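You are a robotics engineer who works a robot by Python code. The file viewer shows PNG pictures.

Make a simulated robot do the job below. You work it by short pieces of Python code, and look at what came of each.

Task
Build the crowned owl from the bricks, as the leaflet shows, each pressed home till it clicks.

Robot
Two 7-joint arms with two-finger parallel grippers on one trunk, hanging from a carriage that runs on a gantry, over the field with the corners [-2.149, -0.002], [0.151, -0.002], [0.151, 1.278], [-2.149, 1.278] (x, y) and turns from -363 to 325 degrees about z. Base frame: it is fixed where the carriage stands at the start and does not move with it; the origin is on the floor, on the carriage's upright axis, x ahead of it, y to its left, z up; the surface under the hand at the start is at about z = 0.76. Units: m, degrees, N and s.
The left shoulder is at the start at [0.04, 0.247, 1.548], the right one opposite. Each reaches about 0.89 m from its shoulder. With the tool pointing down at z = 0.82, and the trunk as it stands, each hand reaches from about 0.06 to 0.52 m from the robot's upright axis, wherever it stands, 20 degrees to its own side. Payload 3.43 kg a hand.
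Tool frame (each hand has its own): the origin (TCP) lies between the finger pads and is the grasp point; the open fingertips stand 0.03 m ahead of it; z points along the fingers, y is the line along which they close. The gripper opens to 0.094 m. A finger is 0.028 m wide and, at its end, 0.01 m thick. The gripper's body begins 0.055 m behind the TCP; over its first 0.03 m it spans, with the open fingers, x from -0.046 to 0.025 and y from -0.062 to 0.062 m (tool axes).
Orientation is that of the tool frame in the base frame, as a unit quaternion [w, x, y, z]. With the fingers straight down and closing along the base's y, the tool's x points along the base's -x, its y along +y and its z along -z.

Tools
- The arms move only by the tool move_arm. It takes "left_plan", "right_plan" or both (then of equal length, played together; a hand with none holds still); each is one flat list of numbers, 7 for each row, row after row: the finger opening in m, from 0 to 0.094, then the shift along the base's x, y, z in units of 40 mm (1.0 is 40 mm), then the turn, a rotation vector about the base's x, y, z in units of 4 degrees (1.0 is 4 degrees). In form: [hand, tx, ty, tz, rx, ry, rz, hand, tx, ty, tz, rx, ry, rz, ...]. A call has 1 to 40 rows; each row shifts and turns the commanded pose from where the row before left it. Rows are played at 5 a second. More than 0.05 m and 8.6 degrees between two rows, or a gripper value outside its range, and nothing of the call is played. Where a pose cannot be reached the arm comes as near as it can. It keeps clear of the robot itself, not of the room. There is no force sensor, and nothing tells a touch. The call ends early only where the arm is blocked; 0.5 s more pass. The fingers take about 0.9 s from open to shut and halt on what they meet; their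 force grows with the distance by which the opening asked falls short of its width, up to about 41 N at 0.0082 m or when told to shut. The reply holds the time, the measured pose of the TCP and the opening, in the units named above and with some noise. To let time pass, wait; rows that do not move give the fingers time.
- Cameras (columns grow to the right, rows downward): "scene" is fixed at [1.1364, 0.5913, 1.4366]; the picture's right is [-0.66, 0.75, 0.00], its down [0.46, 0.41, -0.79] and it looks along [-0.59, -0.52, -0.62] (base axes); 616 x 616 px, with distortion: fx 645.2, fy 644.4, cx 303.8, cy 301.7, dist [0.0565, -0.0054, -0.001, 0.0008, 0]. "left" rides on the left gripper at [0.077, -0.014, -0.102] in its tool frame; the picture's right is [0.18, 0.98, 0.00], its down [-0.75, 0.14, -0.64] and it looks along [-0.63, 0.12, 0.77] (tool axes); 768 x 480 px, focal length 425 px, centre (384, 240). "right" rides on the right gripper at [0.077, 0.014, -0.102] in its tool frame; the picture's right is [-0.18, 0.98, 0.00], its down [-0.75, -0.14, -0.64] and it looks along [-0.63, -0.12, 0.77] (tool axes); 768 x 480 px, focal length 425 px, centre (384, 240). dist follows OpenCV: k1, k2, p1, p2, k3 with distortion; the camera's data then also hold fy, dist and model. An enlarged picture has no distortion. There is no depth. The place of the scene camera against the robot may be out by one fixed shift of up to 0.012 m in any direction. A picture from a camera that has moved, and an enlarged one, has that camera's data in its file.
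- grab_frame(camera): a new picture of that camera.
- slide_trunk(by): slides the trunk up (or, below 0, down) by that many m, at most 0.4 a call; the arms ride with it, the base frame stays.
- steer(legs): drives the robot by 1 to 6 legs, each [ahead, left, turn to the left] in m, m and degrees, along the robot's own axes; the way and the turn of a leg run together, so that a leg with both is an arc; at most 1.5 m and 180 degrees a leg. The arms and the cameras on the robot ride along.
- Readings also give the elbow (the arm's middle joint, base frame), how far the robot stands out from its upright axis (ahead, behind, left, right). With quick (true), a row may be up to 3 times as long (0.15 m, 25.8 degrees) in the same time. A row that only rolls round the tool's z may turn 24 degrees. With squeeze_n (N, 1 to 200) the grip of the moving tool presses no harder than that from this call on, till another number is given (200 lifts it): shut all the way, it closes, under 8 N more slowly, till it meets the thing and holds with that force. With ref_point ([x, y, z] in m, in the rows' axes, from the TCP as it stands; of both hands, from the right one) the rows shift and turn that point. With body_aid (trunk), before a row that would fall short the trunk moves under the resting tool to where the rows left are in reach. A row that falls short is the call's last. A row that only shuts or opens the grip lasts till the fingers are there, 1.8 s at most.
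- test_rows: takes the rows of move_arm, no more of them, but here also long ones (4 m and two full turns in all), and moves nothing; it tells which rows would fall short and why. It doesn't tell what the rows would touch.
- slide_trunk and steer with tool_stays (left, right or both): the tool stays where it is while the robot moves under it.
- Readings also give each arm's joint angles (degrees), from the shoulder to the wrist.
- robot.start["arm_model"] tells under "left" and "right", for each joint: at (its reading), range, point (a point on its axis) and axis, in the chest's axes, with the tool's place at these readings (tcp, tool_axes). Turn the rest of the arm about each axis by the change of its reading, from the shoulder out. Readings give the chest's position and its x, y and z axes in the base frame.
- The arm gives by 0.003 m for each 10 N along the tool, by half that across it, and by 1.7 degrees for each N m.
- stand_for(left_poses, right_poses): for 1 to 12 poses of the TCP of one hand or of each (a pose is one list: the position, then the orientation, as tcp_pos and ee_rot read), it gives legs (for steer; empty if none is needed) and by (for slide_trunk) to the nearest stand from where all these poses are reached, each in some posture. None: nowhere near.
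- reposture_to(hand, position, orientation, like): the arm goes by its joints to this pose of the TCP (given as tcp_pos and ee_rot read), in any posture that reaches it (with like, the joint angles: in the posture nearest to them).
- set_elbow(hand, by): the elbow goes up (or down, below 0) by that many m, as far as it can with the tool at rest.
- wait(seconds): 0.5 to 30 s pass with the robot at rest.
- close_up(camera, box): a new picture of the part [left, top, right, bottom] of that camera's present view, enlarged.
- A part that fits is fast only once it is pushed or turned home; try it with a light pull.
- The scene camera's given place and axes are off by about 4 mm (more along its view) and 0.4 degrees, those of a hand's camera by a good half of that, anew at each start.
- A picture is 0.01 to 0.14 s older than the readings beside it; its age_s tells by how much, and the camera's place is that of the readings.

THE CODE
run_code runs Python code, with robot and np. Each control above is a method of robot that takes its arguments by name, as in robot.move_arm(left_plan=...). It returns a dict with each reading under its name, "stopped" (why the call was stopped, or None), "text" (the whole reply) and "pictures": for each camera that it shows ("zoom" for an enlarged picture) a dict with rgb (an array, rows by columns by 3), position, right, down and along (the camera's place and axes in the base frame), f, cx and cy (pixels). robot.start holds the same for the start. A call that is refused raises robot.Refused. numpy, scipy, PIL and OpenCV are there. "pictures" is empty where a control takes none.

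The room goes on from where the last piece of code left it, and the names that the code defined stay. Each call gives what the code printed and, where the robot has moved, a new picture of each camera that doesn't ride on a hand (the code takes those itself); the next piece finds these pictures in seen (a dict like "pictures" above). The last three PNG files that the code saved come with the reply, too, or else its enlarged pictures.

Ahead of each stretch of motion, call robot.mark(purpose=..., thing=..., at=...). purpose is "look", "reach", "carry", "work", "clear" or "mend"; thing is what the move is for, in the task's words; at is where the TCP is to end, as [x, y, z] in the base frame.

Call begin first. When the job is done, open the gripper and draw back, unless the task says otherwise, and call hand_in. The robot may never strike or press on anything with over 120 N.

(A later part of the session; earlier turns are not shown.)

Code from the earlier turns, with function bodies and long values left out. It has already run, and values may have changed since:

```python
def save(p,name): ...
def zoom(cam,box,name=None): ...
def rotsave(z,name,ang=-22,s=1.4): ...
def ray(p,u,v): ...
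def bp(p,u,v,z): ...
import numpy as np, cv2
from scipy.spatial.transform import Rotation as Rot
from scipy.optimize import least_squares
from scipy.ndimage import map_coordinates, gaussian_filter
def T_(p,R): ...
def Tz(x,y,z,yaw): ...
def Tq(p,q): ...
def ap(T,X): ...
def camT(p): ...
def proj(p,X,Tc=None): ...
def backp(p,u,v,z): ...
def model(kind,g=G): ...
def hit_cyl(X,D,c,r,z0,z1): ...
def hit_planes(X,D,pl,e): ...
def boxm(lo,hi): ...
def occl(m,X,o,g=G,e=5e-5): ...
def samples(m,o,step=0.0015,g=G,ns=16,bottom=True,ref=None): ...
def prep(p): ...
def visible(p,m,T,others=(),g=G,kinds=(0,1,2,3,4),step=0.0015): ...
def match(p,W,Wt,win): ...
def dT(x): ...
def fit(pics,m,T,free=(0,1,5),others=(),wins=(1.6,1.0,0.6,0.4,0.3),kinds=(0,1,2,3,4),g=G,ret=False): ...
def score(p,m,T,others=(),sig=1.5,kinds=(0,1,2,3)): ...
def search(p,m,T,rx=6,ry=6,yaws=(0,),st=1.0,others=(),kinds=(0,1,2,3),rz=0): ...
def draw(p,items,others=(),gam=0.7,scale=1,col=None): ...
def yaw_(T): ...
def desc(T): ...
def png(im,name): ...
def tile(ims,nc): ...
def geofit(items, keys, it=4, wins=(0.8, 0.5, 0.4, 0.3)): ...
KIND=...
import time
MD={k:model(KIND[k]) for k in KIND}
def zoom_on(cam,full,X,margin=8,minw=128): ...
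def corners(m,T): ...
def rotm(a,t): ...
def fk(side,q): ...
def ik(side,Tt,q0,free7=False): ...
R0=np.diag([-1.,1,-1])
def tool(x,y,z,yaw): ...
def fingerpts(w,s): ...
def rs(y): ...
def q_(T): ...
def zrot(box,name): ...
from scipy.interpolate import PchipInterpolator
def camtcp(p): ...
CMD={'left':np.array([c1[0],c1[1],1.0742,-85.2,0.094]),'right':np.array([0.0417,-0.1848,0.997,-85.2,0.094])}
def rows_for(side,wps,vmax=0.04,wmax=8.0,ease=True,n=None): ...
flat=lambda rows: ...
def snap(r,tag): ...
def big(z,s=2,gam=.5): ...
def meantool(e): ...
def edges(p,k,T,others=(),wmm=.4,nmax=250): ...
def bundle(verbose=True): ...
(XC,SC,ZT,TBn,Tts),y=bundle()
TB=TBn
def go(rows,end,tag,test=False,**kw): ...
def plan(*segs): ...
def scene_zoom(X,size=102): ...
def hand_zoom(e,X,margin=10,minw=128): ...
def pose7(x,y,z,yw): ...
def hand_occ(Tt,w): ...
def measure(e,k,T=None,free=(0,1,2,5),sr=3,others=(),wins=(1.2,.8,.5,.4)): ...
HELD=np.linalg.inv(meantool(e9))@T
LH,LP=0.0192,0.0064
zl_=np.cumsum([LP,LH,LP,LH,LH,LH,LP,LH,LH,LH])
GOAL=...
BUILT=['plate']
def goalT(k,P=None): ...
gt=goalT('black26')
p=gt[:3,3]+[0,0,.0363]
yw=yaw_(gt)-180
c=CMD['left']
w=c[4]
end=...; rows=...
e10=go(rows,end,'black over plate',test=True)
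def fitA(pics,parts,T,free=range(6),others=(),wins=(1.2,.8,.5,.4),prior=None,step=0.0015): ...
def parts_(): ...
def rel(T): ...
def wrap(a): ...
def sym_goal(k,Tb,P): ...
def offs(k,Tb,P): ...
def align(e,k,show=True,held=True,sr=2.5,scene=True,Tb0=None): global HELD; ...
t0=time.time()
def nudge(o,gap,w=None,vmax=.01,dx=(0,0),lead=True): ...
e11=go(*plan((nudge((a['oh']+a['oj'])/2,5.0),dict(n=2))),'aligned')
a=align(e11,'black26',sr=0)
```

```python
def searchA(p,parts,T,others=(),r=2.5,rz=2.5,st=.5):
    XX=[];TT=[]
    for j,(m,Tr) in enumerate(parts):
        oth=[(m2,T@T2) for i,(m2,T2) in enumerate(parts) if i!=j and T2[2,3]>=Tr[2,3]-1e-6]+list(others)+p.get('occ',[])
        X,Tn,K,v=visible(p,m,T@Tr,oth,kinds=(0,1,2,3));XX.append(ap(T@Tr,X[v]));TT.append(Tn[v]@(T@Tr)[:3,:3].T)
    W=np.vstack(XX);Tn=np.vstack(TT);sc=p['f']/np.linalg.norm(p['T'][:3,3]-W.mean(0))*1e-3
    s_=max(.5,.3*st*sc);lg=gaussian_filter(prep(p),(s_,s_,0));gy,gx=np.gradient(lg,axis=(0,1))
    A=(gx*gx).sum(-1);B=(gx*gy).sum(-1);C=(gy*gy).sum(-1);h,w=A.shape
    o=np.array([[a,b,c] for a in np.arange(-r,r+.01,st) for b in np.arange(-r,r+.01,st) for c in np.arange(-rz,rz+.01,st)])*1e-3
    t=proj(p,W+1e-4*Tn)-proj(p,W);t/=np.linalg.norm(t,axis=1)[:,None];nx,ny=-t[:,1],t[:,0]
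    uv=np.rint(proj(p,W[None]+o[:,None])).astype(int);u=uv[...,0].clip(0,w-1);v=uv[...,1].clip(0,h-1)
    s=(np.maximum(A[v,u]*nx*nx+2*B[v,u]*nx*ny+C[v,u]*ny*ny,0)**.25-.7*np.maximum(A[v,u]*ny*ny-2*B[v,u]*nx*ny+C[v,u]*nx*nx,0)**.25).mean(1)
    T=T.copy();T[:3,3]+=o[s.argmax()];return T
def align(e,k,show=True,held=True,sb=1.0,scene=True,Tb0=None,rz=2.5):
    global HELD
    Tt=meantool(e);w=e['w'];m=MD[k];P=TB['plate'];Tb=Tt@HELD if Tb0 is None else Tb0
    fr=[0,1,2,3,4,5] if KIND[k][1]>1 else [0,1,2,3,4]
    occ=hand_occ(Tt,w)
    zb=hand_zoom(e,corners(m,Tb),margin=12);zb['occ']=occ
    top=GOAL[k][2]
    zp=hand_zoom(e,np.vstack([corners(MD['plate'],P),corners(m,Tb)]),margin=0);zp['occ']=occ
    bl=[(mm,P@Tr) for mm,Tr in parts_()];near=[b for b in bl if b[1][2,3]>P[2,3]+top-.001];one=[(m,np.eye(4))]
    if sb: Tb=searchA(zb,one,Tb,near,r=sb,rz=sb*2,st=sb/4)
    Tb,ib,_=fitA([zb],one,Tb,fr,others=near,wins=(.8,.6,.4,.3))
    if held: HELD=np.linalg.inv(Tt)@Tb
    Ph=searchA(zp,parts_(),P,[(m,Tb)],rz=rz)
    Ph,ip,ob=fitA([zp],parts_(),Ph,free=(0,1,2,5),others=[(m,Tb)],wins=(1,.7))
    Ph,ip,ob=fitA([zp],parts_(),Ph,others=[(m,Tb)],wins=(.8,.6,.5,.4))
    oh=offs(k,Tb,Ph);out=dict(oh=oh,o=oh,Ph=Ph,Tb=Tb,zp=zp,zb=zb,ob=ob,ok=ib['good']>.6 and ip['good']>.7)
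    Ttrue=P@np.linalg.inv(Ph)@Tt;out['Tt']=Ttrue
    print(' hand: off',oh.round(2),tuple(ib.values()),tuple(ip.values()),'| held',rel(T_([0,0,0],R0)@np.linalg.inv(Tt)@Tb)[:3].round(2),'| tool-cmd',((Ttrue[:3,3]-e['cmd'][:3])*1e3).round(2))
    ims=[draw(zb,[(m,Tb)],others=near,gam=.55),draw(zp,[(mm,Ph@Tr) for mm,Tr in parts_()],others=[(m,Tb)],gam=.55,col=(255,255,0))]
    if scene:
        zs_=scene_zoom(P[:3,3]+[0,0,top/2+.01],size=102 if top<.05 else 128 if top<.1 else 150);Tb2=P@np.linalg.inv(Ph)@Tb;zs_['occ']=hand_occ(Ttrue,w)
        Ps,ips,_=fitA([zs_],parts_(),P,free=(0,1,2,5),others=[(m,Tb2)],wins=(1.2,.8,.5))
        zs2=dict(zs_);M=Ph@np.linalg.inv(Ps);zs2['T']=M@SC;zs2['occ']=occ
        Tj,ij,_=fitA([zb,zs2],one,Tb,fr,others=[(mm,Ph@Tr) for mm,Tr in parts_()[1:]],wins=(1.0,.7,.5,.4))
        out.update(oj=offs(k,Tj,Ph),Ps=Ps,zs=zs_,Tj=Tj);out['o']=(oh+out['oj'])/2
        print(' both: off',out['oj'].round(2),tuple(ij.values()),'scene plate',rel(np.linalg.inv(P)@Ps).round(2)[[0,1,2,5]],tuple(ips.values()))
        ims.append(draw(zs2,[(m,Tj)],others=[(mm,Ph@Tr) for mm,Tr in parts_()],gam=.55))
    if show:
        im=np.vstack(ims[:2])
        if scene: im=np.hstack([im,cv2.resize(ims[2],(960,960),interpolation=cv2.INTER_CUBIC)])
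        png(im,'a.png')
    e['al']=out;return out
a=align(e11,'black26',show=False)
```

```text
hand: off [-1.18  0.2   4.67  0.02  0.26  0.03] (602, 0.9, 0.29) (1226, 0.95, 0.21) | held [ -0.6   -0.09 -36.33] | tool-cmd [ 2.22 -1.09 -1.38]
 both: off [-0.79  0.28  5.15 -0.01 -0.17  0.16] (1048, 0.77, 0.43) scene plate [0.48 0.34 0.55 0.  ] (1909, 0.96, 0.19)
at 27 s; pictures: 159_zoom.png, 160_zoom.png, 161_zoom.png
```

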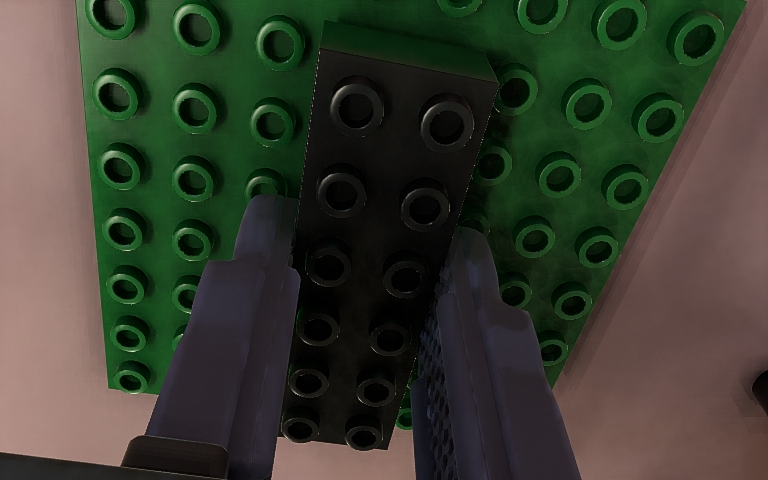

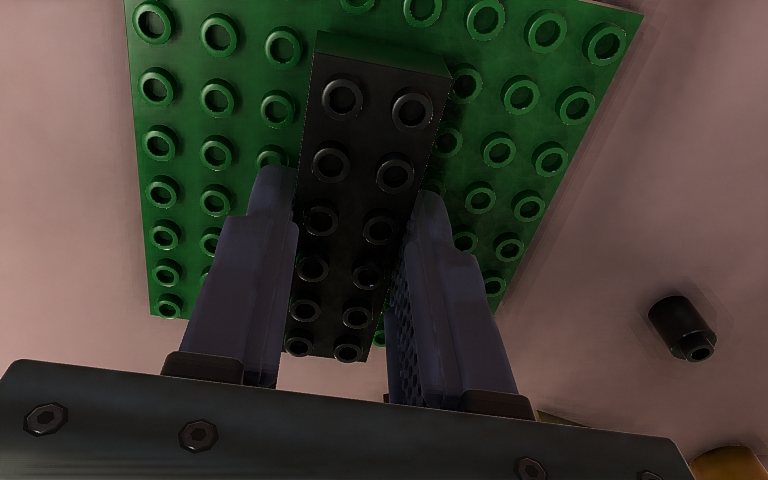

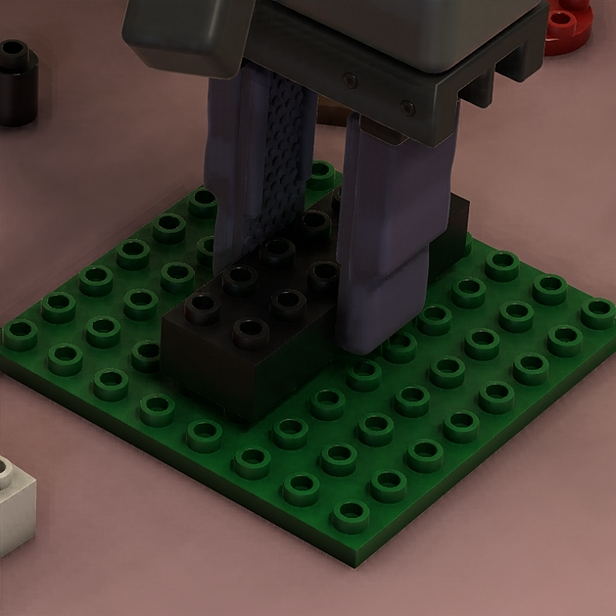

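```python
robot.mark(purpose='work',thing='black 2x6 brick',at=[float(v) for v in CMD['left'][:3]-[0,0,.005]])
o=a['oj']
e12=go(*plan((nudge(o,4.8),dict(n=1)),(nudge(o,0.0),dict(n=3))),'onto studs');a=align(e12,'black26')
```

```text
onto studs cmd [445.485  115.5879 802.3867] -180.7 | read-cmd [1.31 0.51 4.71]  179.54 pitch 0.12 roll 0.34 | w 0.0305 | cam in tool [  75.49  -13.6  -100.73] stopped None
 hand: off [-1.13 -0.08  4.07  0.02  0.    0.06] (602, 0.89, 0.31) (1229, 0.95, 0.19) | held [ -0.63  -0.11 -36.31] | tool-cmd [ 1.33 -1.09  3.15]
 both: off [-1.11 -0.16  4.11 -0.18 -0.04  0.13] (1048, 0.87, 0.31) scene plate [0.47 0.34 0.54 0.  ] (1902, 0.96, 0.19)
at 27 s; pictures: scene, a.png
```

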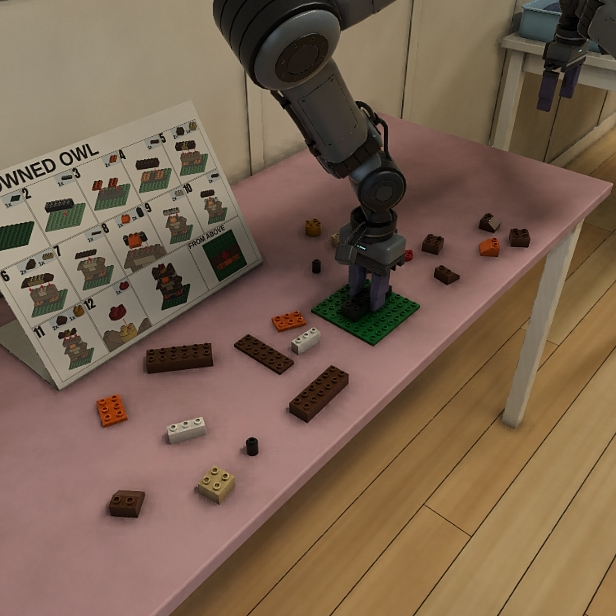

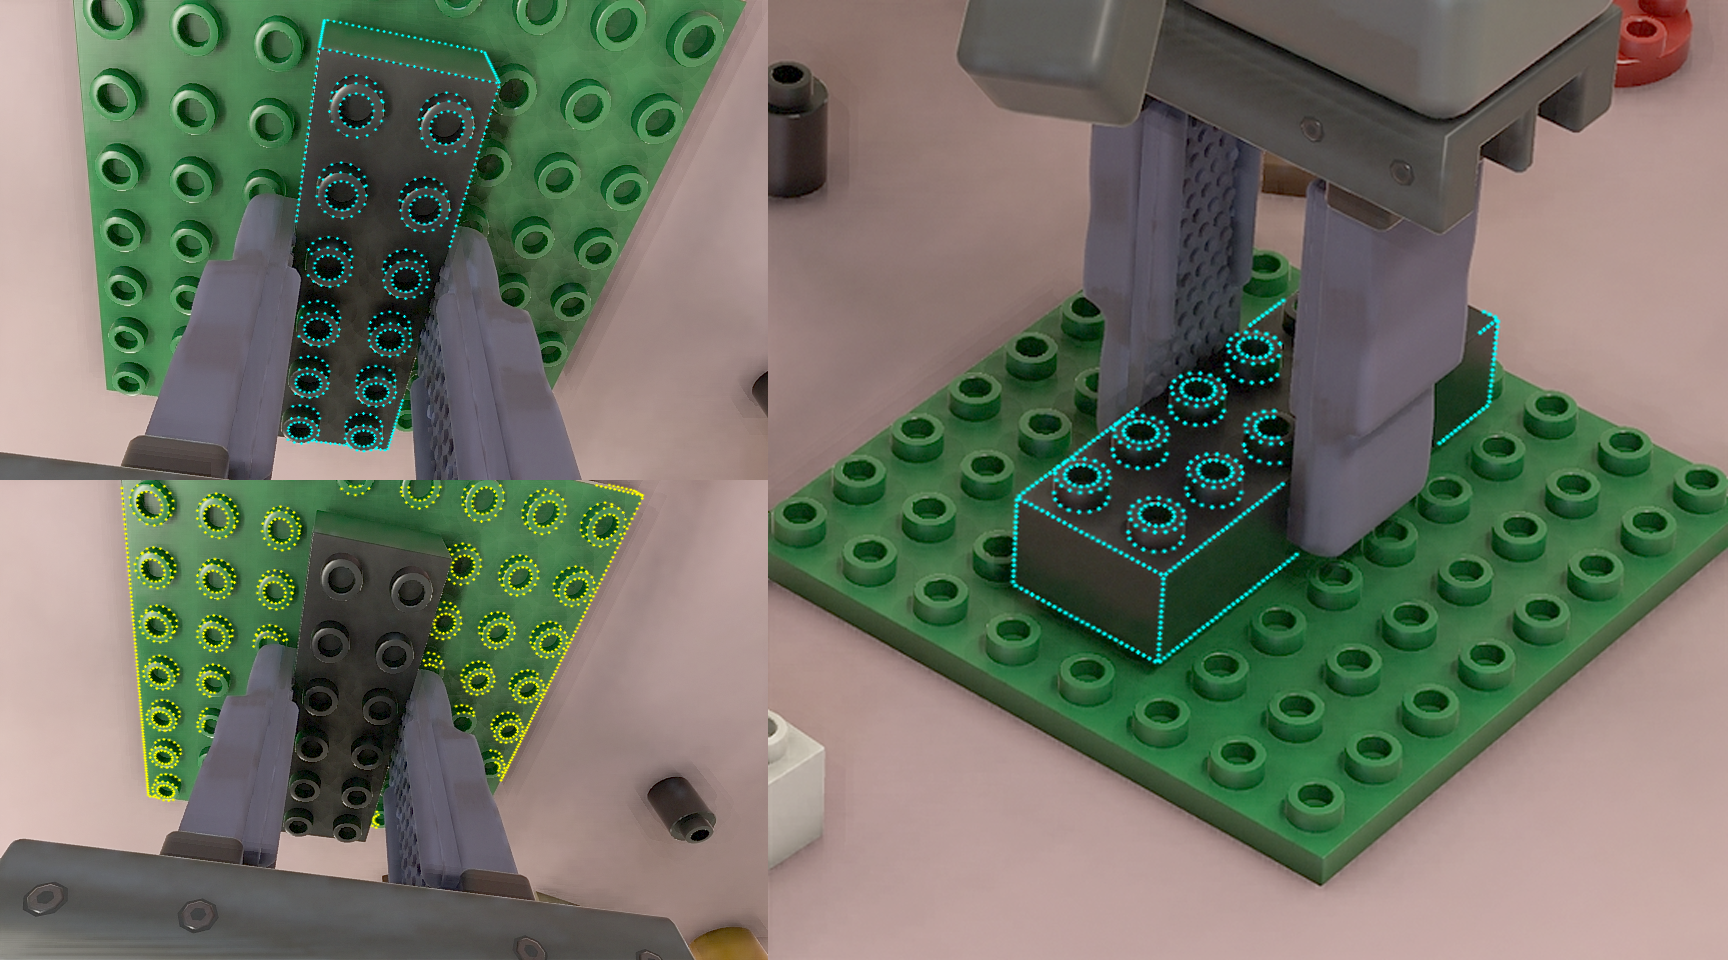

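```python
c=CMD['left']
e13=go(*plan(([[c[0]+.0003,c[1],c[2]+.0035,c[3],c[4]],[c[0]+.0012,c[1]+.0001,c[2]+.0035,c[3],c[4]]],dict(n=3))),'slide');a=align(e13,'black26');print(e13['r']['clock'],e13['q'],e12['q'],e11['q'],e10['q'])
```

```text
slide cmd [446.685  115.6879 805.8867] -180.7 | read-cmd [0.51 0.81 1.71]  179.08 pitch 0.00 roll 0.34 | w 0.0305 | cam in tool [  76.    -12.91 -100.68] stopped None
 hand: off [-0.32  0.24  4.61  0.01 -0.02 -0.37] (602, 0.89, 0.32) (1227, 0.95, 0.21) | held [ -0.62  -0.1  -36.32] | tool-cmd [ 0.98 -0.86  0.19]
 both: off [-0.28  0.17  4.65 -0.21 -0.1  -0.3 ] (1043, 0.86, 0.3) scene plate [ 0.21  0.55  0.53 -0.05] (1904, 0.97, 0.18)
28.5 [50.6, 62.4, -114.4, 113.5, -35.7, -37.2, 37.3] [50.5, 62.1, -114.4, 113.3, -35.7, -37.3, 37.9] [50.6, 62.4, -114.5, 113.5, -35.6, -37.1, 37.7] [51.1, 63.3, -114.6, 113.8, -35.8, -36.6, 37.3]
at 28 s; pictures: scene, a.png
```

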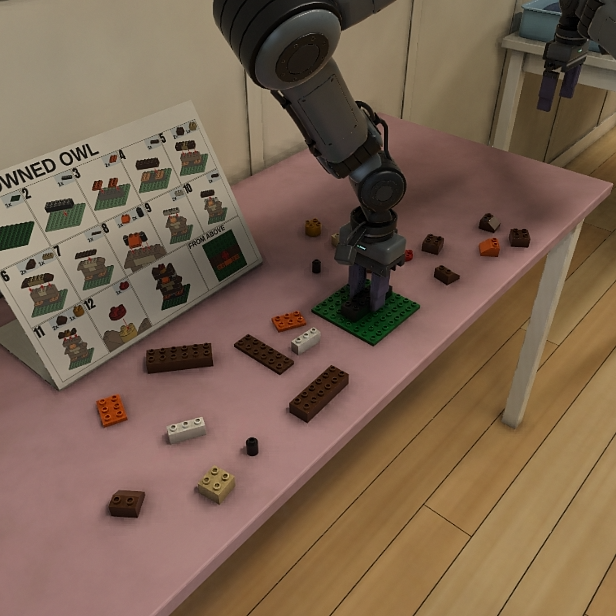

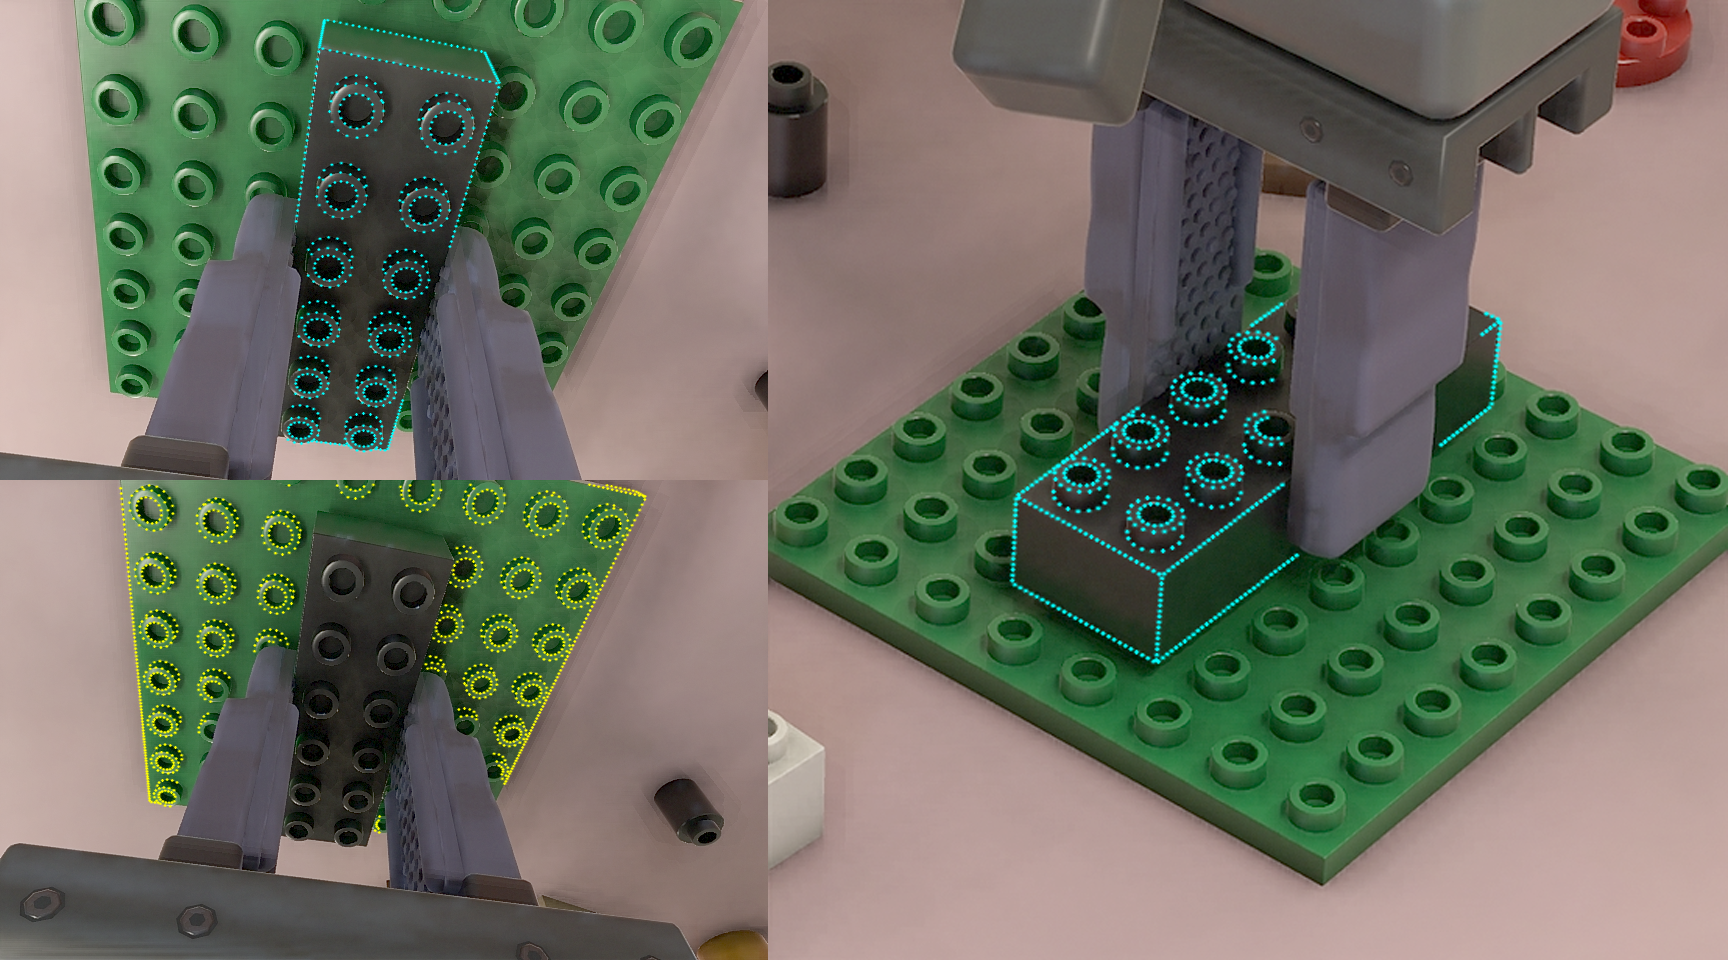

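```python
c=CMD['left']
e14=go(*plan(([[c[0],c[1],c[2]-.005,c[3]+.1,c[4]]],dict(n=4))),'down');a=align(e14,'black26');print(e14['r']['clock'],e14['q'])
```

```text
down cmd [446.685  115.6879 800.8867] -180.6 | read-cmd [-0.09  0.41  5.41]  179.20 pitch -0.11 roll 0.34 | w 0.0305 | cam in tool [  77.9   -14.19 -100.94] stopped None
 hand: off [ 0.07  0.01  3.29  0.01 -0.03 -0.05] (602, 0.86, 0.3) (1233, 0.95, 0.2) | held [ -0.76  -0.12 -36.2 ] | tool-cmd [ 1.3  -1.13  3.75]
 both: off [ 0.12 -0.06  3.35 -0.18 -0.08  0.  ] (1044, 0.84, 0.28) scene plate [-0.51  0.55  0.52 -0.37] (1871, 0.97, 0.18)
29.4 [50.3, 62.1, -114.4, 113.2, -35.5, -37.1, 37.2]
at 29 s; pictures: scene, a.png
```

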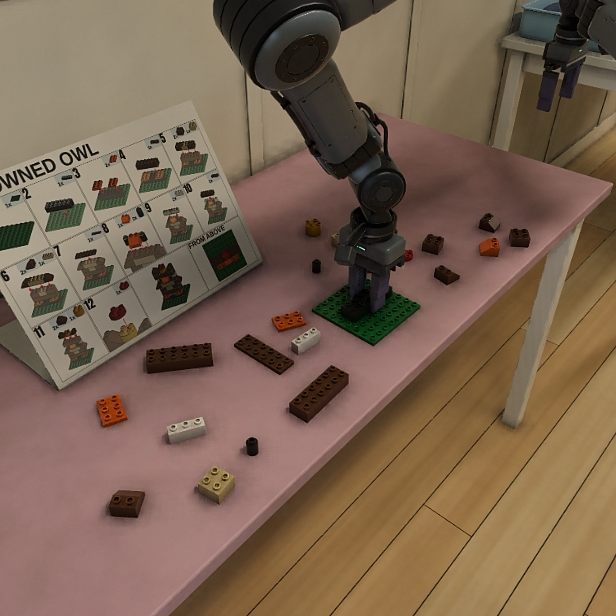

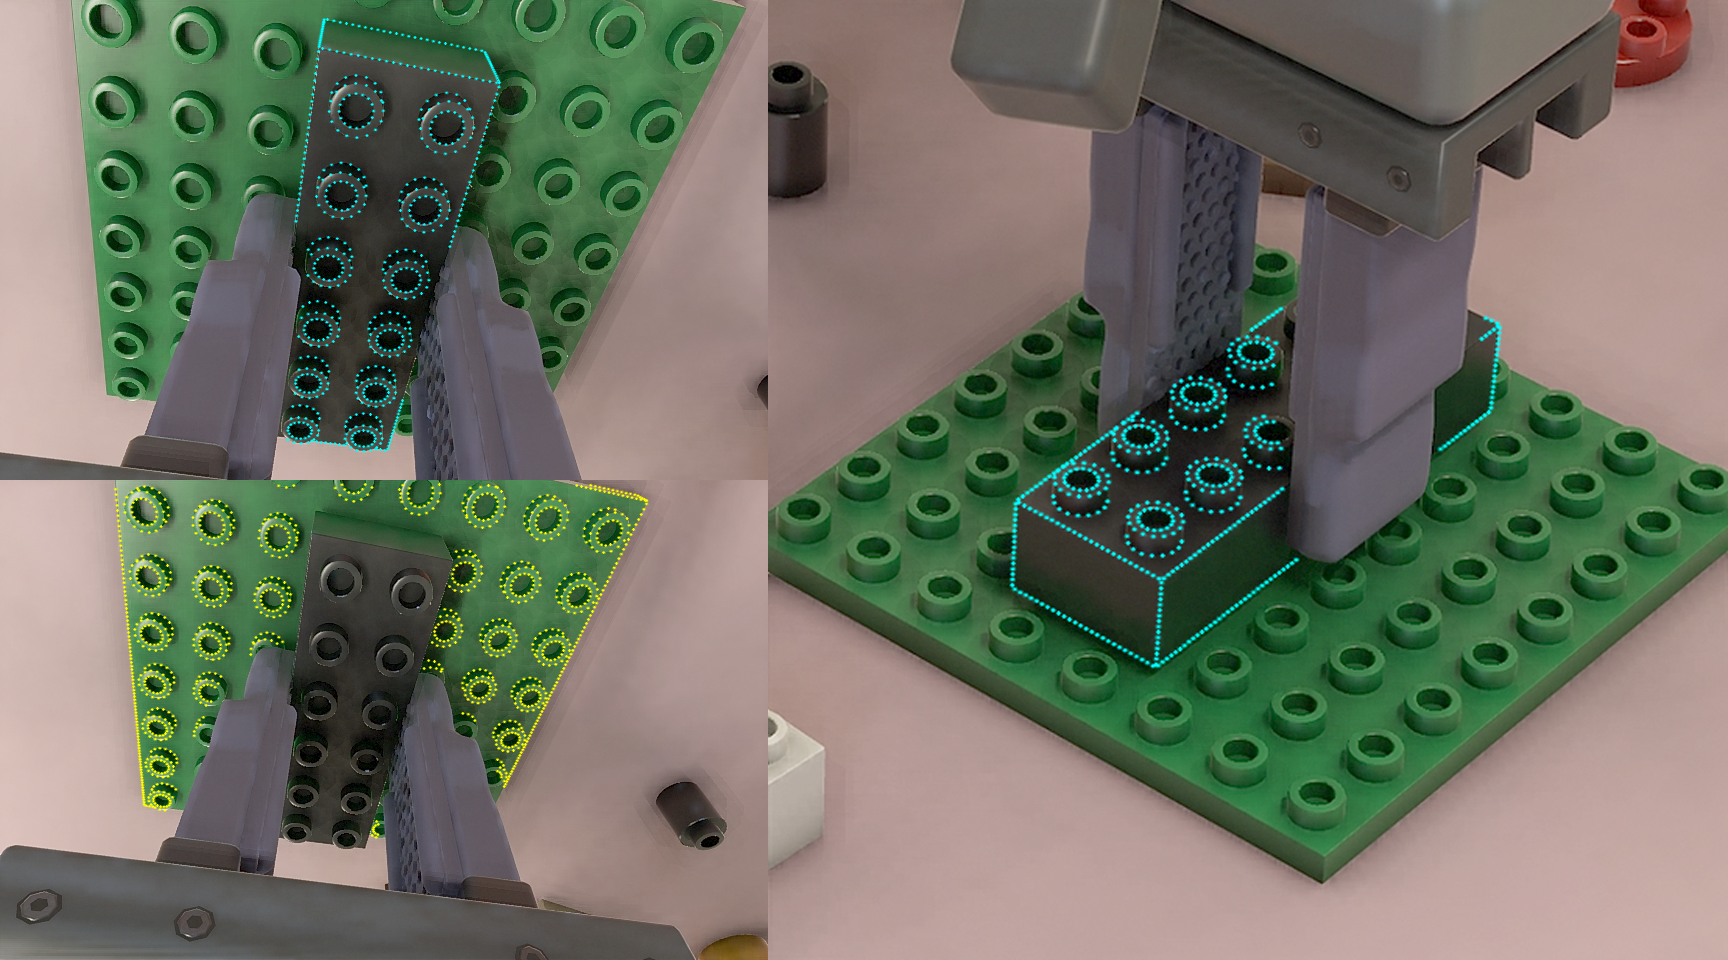

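```python
def upd_plate(a):
    # slide the scene fit along its line of sight onto the table
    Ps=a['Ps'].copy();o=SC[:3,3];d=Ps[:3,3]-o;Ps[:3,3]=o+d*(ZT-o[2])/d[2];TB['plate']=Tz(Ps[0,3],Ps[1,3],ZT,yaw_(Ps))
upd_plate(a)
c=CMD['left']
e15=go(*plan(([[c[0],c[1],c[2]-.006,c[3],c[4]]],dict(n=4))),'press');a=align(e15,'black26');upd_plate(a);print(e15['r']['clock'],e15['q'])
```

```text
press cmd [446.685  115.6879 794.8867] -180.6 | read-cmd [ 1.11 -0.49  9.41]  179.20 pitch -0.23 roll 0.23 | w 0.0306 | cam in tool [  75.5   -14.25 -102.56] stopped None
 hand: off [ 0.06  0.03  2.9  -0.03  0.   -0.08] (602, 0.9, 0.29) (1228, 0.95, 0.21) | held [ -0.76  -0.1  -35.74] | tool-cmd [ 0.29 -0.98  8.9 ]
 both: off [ 0.09 -0.08  2.93 -0.3  -0.03 -0.03] (1044, 0.87, 0.29) scene plate [ 1.08  0.81  0.99 -0.  ] (1868, 0.97, 0.18)
30.4 [50.2, 62.0, -114.2, 112.9, -35.5, -36.9, 37.2]
at 30 s; pictures: scene, a.png
```

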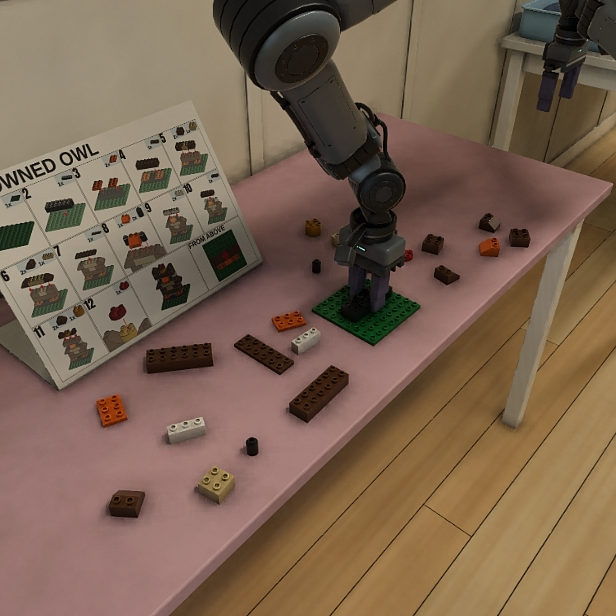

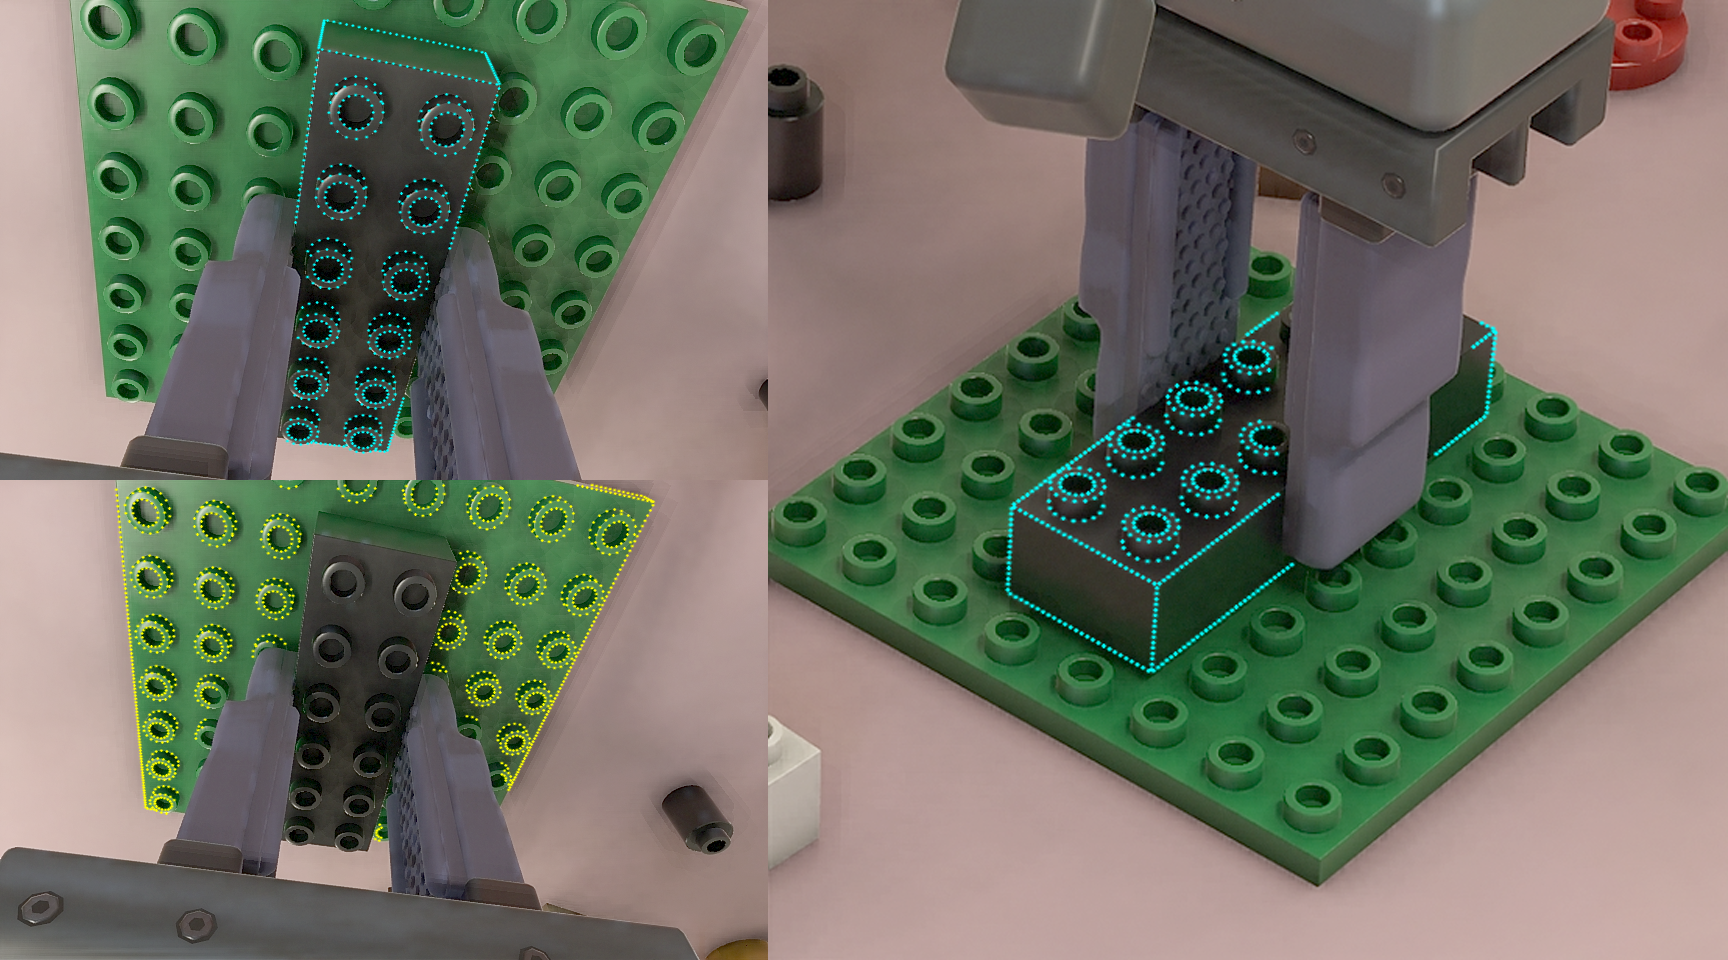

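```python
c=CMD['left']
e16=go(*plan(0.0218,([[c[0],c[1],c[2]-.005,c[3],0.0218]],dict(n=3))),'press2');a=align(e16,'black26');upd_plate(a);print(e16['r']['clock'],e16['q'])
```

```text
press2 cmd [446.685  115.6879 789.8867] -180.6 | read-cmd [-0.19 -0.79 11.81]  179.31 pitch -0.34 roll 0.00 | w 0.0302 | cam in tool [  76.73  -13.83 -101.66] stopped None
 hand: off [-0.05 -0.01 -0.09  0.06  0.11 -0.02] (598, 0.91, 0.26) (1246, 0.94, 0.22) | held [ -0.64  -0.04 -35.76] | tool-cmd [ 0.46 -1.   10.94]
 both: off [ 0.01 -0.08 -0.02 -0.12  0.05  0.05] (1042, 0.9, 0.29) scene plate [0.55 0.27 0.59 0.01] (1862, 0.97, 0.19)
31.4 [49.9, 61.7, -114.1, 112.3, -35.3, -36.4, 37.0]
at 31 s; pictures: scene, a.png
```

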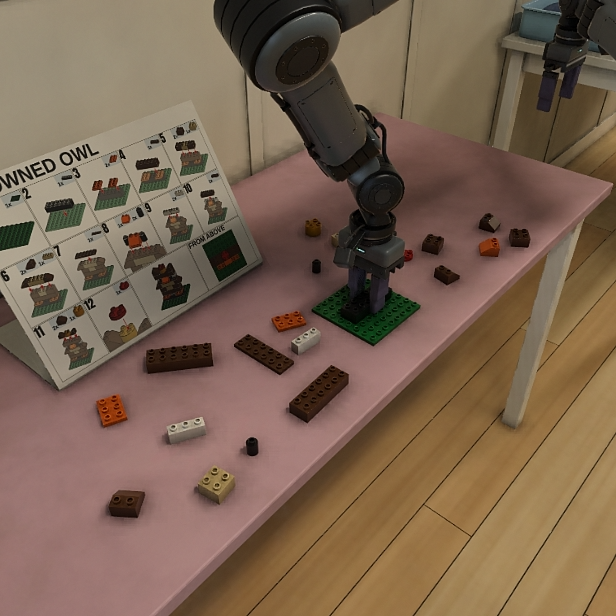

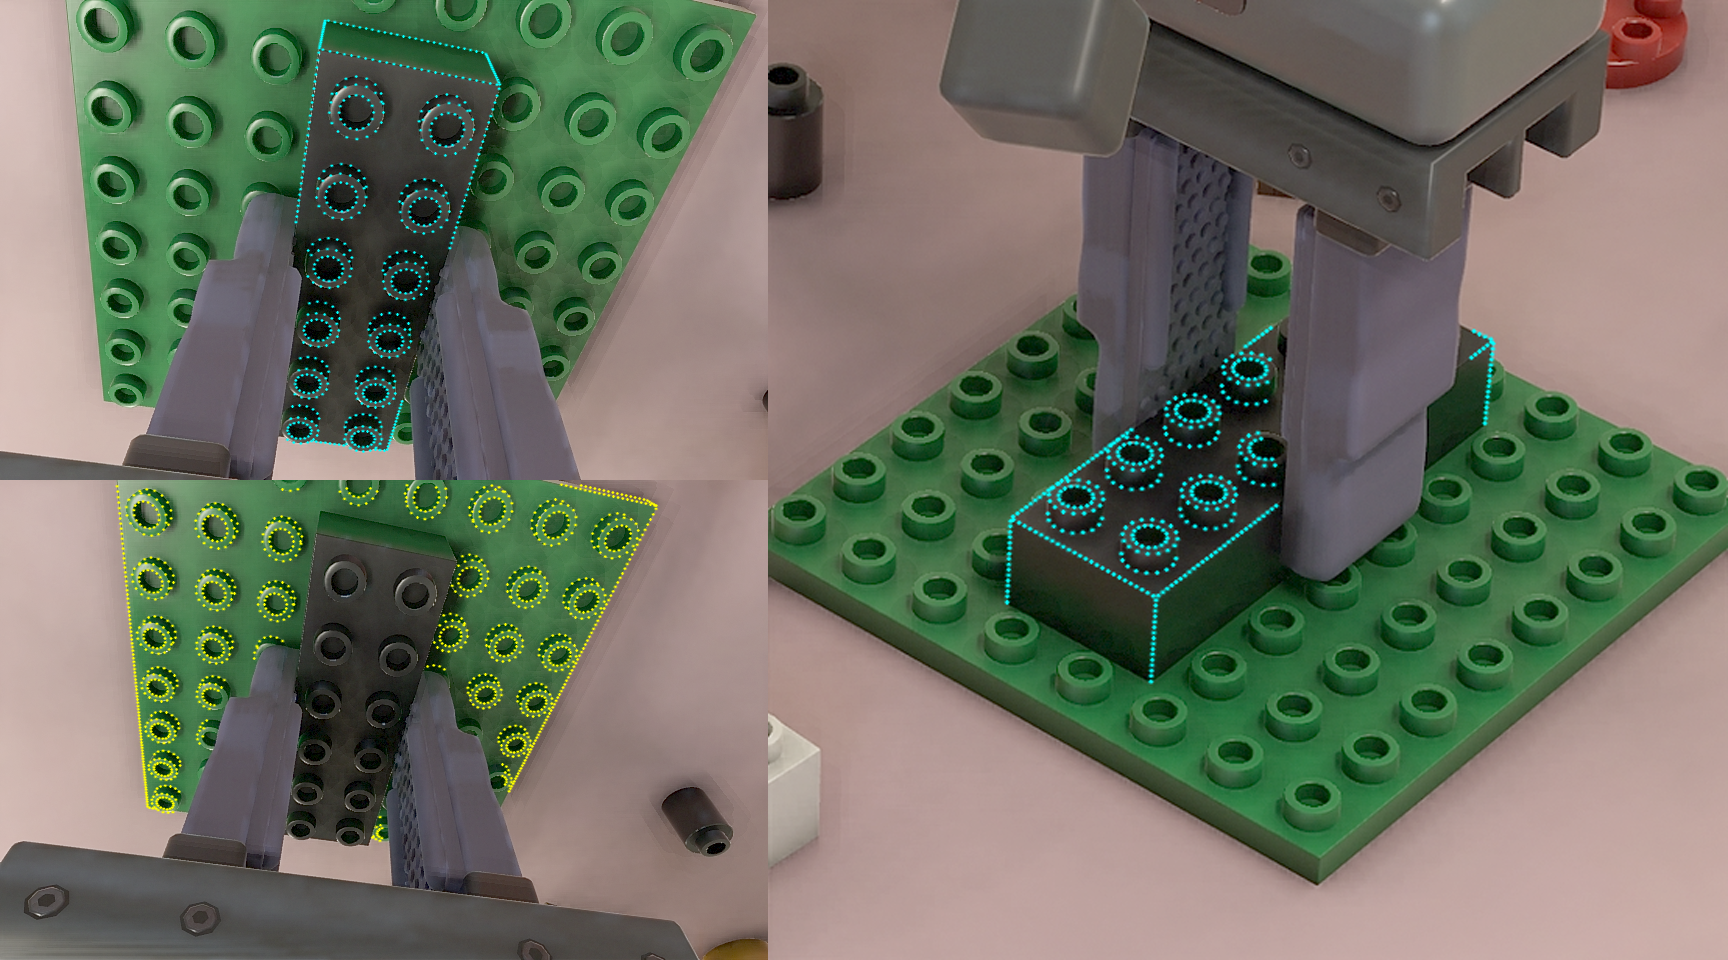

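```python
c=CMD['left'];zs0=a['Tt'][2,3];print(zs0)
e17=go(*plan(([[c[0],c[1],zs0+.0025,c[3],c[4]]],dict(n=3))),'pull');a=align(e17,'black26',rz=4)
print('plate rise',(a['Ph'][2,3]-ZT)*1e3, 'tool z read',meantool(e17)[2,3])
```

```text
0.8008236276664078
pull cmd [446.685  115.6879 803.3236] -180.6 | read-cmd [ 0.41 -0.19 -0.02]  179.77 pitch -0.11 roll 0.23 | w 0.0302 | cam in tool [  76.84  -14.3  -101.81] stopped None
 hand: off [-0.06 -0.04 -0.05  0.    0.1   0.01] (598, 0.88, 0.3) (1246, 0.96, 0.21) | held [ -0.66  -0.01 -35.73] | tool-cmd [ 0.38 -1.15 -2.49]
 both: off [-0.08 -0.05 -0.07  0.01  0.14  0.01] (1041, 0.68, 0.36) scene plate [3.55 2.37 3.86 0.15] (1866, 0.37, 0.7)
plate rise 2.395384376448373 tool z read 0.8032271131228663
at 33 s; pictures: scene, a.png
```

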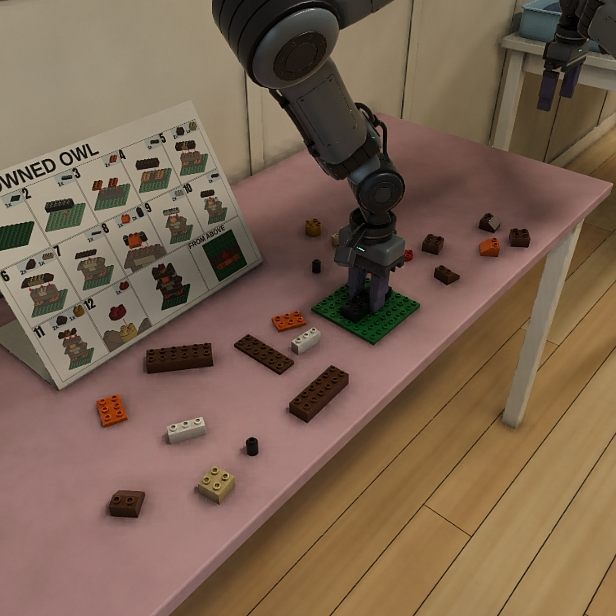

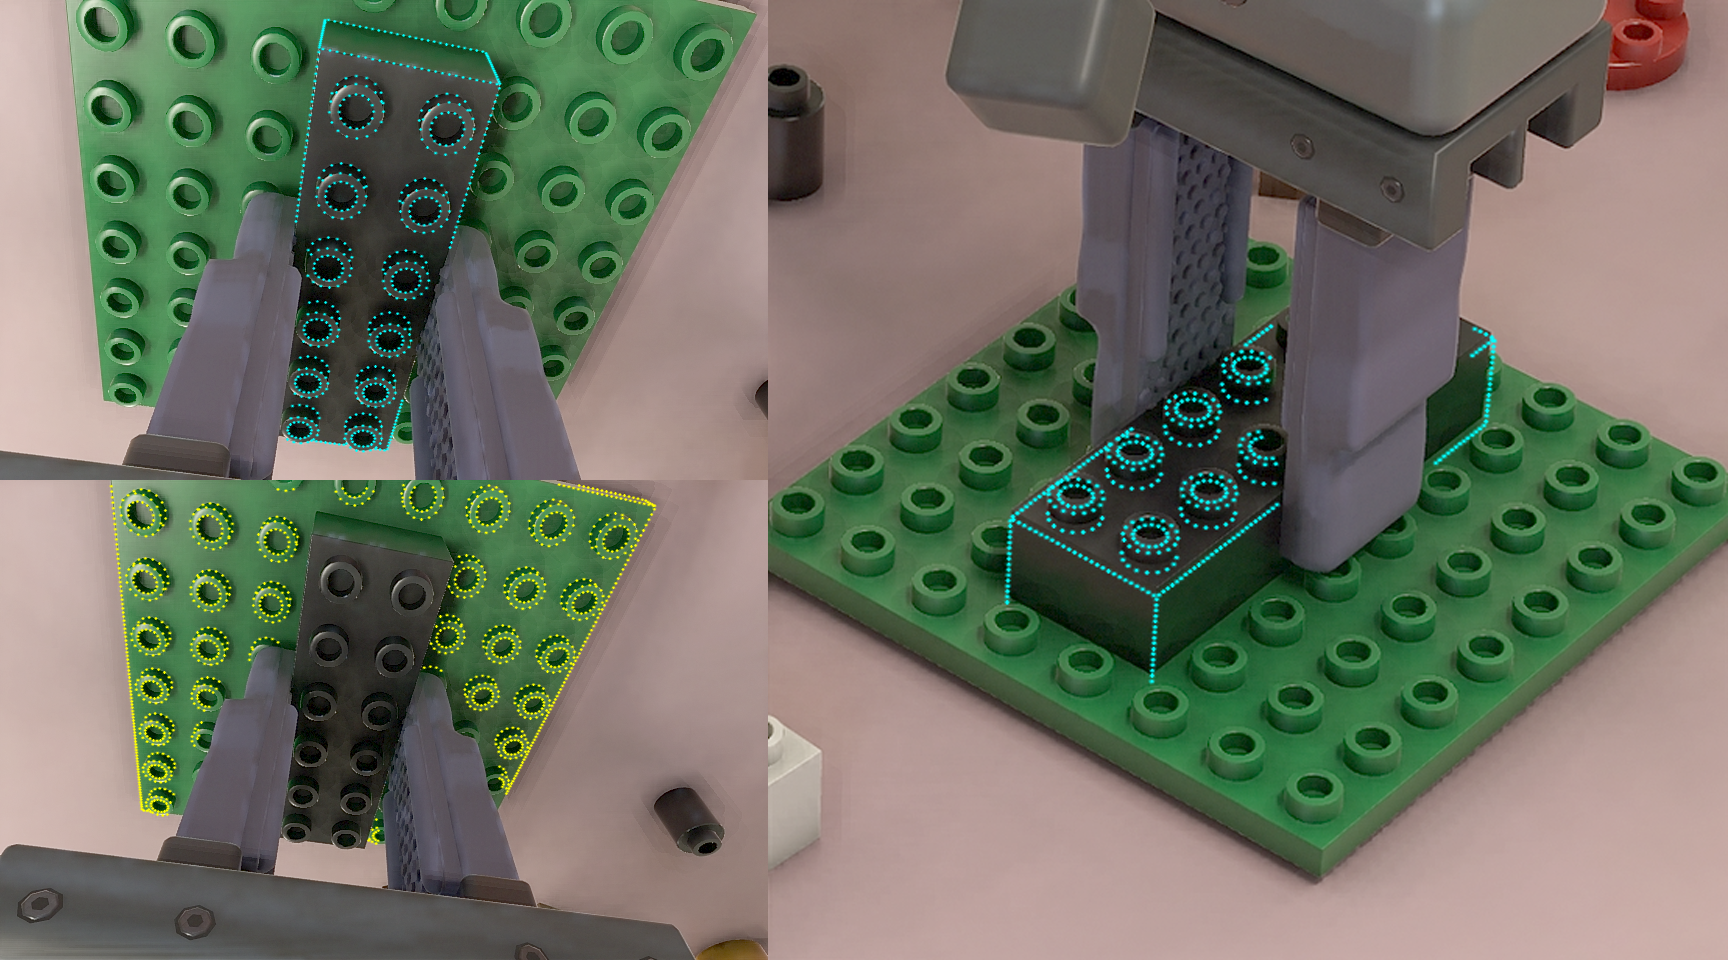

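```python
def rows_for(side,wps,vmax=0.04,wmax=8.0,ease=True,n=None):
    P=np.array([CMD[side]]+[list(w) for w in wps],float)
    d=np.diff(P,axis=0);L=np.maximum(np.maximum(np.linalg.norm(d[:,:3],axis=1)/vmax,abs(d[:,3])/wmax),0.7)
    s=np.r_[0,np.cumsum(L)];f=PchipInterpolator(s,P[:,:4],axis=0)
    N=n or max(1,int(np.ceil(s[-1]+(1.2 if ease and s[-1]>1.5 else 0))))
    while True:
        v=np.ones(N)
        if ease and N>2: v[0]=.55;v[-1]=.35
        if ease and N>5: v[-2]=.7;v[-1]=.25
        t=np.r_[0,np.cumsum(v)]/v.sum()*s[-1];Qs=f(t);D=np.diff(Qs,axis=0)
        if np.linalg.norm(D[:,:3],axis=1).max()<0.048 and abs(D[:,3]).max()<8.5: break
        N+=1
    W=[P[min(np.searchsorted(s,t0+1e-9),len(P)-1),4] for t0 in t[:-1]];W[-1]=P[-1,4]
    return [[float(np.clip(w,0,.094)),*(dd[:3]/.04),0,0,dd[3]/4] for w,dd in zip(W,D)],P[-1]
def topz(): return ZT+max(GOAL[k][2]+MD[k]['H'] for k in BUILT)+.0044
# grasp: tool yaw = brick yaw + dy (mod 180); off = TCP from the brick's middle in brick axes; tip = fingertips above the underside
def grasp_pose(k,T,yw,off,tip):
    p=ap(T,[off[0],off[1],tip+.03]);return np.array([*p,yw])
def leave_and_reach(kdone,k,yw,off,tip,wopen,wrel,name,hover=.016,down=None,lift=None):
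    c=CMD['left'].copy();g=grasp_pose(k,TB[k],yw,off,tip)
    robot.mark(purpose='clear',thing=kdone,at=[float(c[0]),float(c[1]),float(topz()+.045)])
    segs=[]
    if down is not None: segs.append(([[c[0],c[1],down,c[3],c[4]]],dict(n=2)))
    segs.append(wrel)
    r1,end1=plan(*segs);keep=CMD['left'].copy();CMD['left']=end1.copy()
    zt=max(topz()+.03+.016,ZT+.03+.04) if lift is None else lift;zf=ZT+.03+.045
    d=g[:2]-c[:2];L=np.linalg.norm(d);u=d/L;dy=yw-c[3]
    wp=[[c[0],c[1],zt-.008,c[3],wrel]]
    if zt>zf+.02: wp+=[[*(c[:2]+u*min(.085,L*.75)),zt+.004,c[3]+dy*.5,wopen]]
    else: wp+=[[*(c[:2]+u*L*.3),max(zt,zf)+.01,c[3]+dy*.3,wopen]]
    wp+=[[*(g[:2]-u*.004),zf+.005,yw,wopen],[g[0],g[1],g[2]+hover,yw,wopen]]
    r2,end2=plan((wp,dict(vmax=.04)));CMD['left']=keep
    t=robot.test_rows(left_plan=flat(r1+r2))['text']
    if 'every row' not in t: raise RuntimeError(t)
    robot.move_arm(left_plan=flat(r1));CMD['left']=end1.copy()
    robot.mark(purpose='reach',thing=name,at=[float(v) for v in g[:3]])
    e=go(r2,end2,'over '+k);print(e['q'],e['r']['left_elbow'])
    return e
def look_pick(e,k,show=True):
    T,info,z=measure(e,k,sr=3.5)
    Ti=np.linalg.inv(meantool(e)@T_([0,0,0],R0))@T
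    print(' seen',desc(T),info,'| map diff',rel(np.linalg.inv(TB[k])@T).round(2)[[0,1,2,5]],'| in tool',rel(Ti)[:3].round(2))
    if show: png(np.hstack([draw(z,[(MD[k],T)],gam=.55),(255*(e['F']['rgb']/255.)**.7).astype(np.uint8)]),'a.png')
    return T
BUILT.append('black26')
yw=yaw_(TB['oplA'])-270
e=leave_and_reach('black 2x6 brick','oplA',yw,(0,0),.0015,.057,.040,'orange 2x3 plate',down=zs0-.0003)
T=look_pick(e,'oplA')
```

```text
over oplA cmd [556.4953  41.3704 806.2491] -116.32 | read-cmd [ 2.1  -1.47 -0.85]  -116.66 pitch -0.10 roll -0.06 | w 0.0575 | cam in tool [  76.54  -16.24 -102.21] stopped None
[50.9, 69.6, -105.7, 99.2, -38.5, -19.9, 87.5] [0.6982, 0.1717, 1.287]
 seen xyz(mm) 555.63 42.11 758.29 yaw 153.66 pitch 0.00 roll 0.00 {'n': 389, 'good': 0.77, 'med': 0.53} | map diff [ 1.1  -0.28 -0.46 -0.02] | in tool [ -1.    -2.56 -47.26]
at 37 s; pictures: scene, a.png
```

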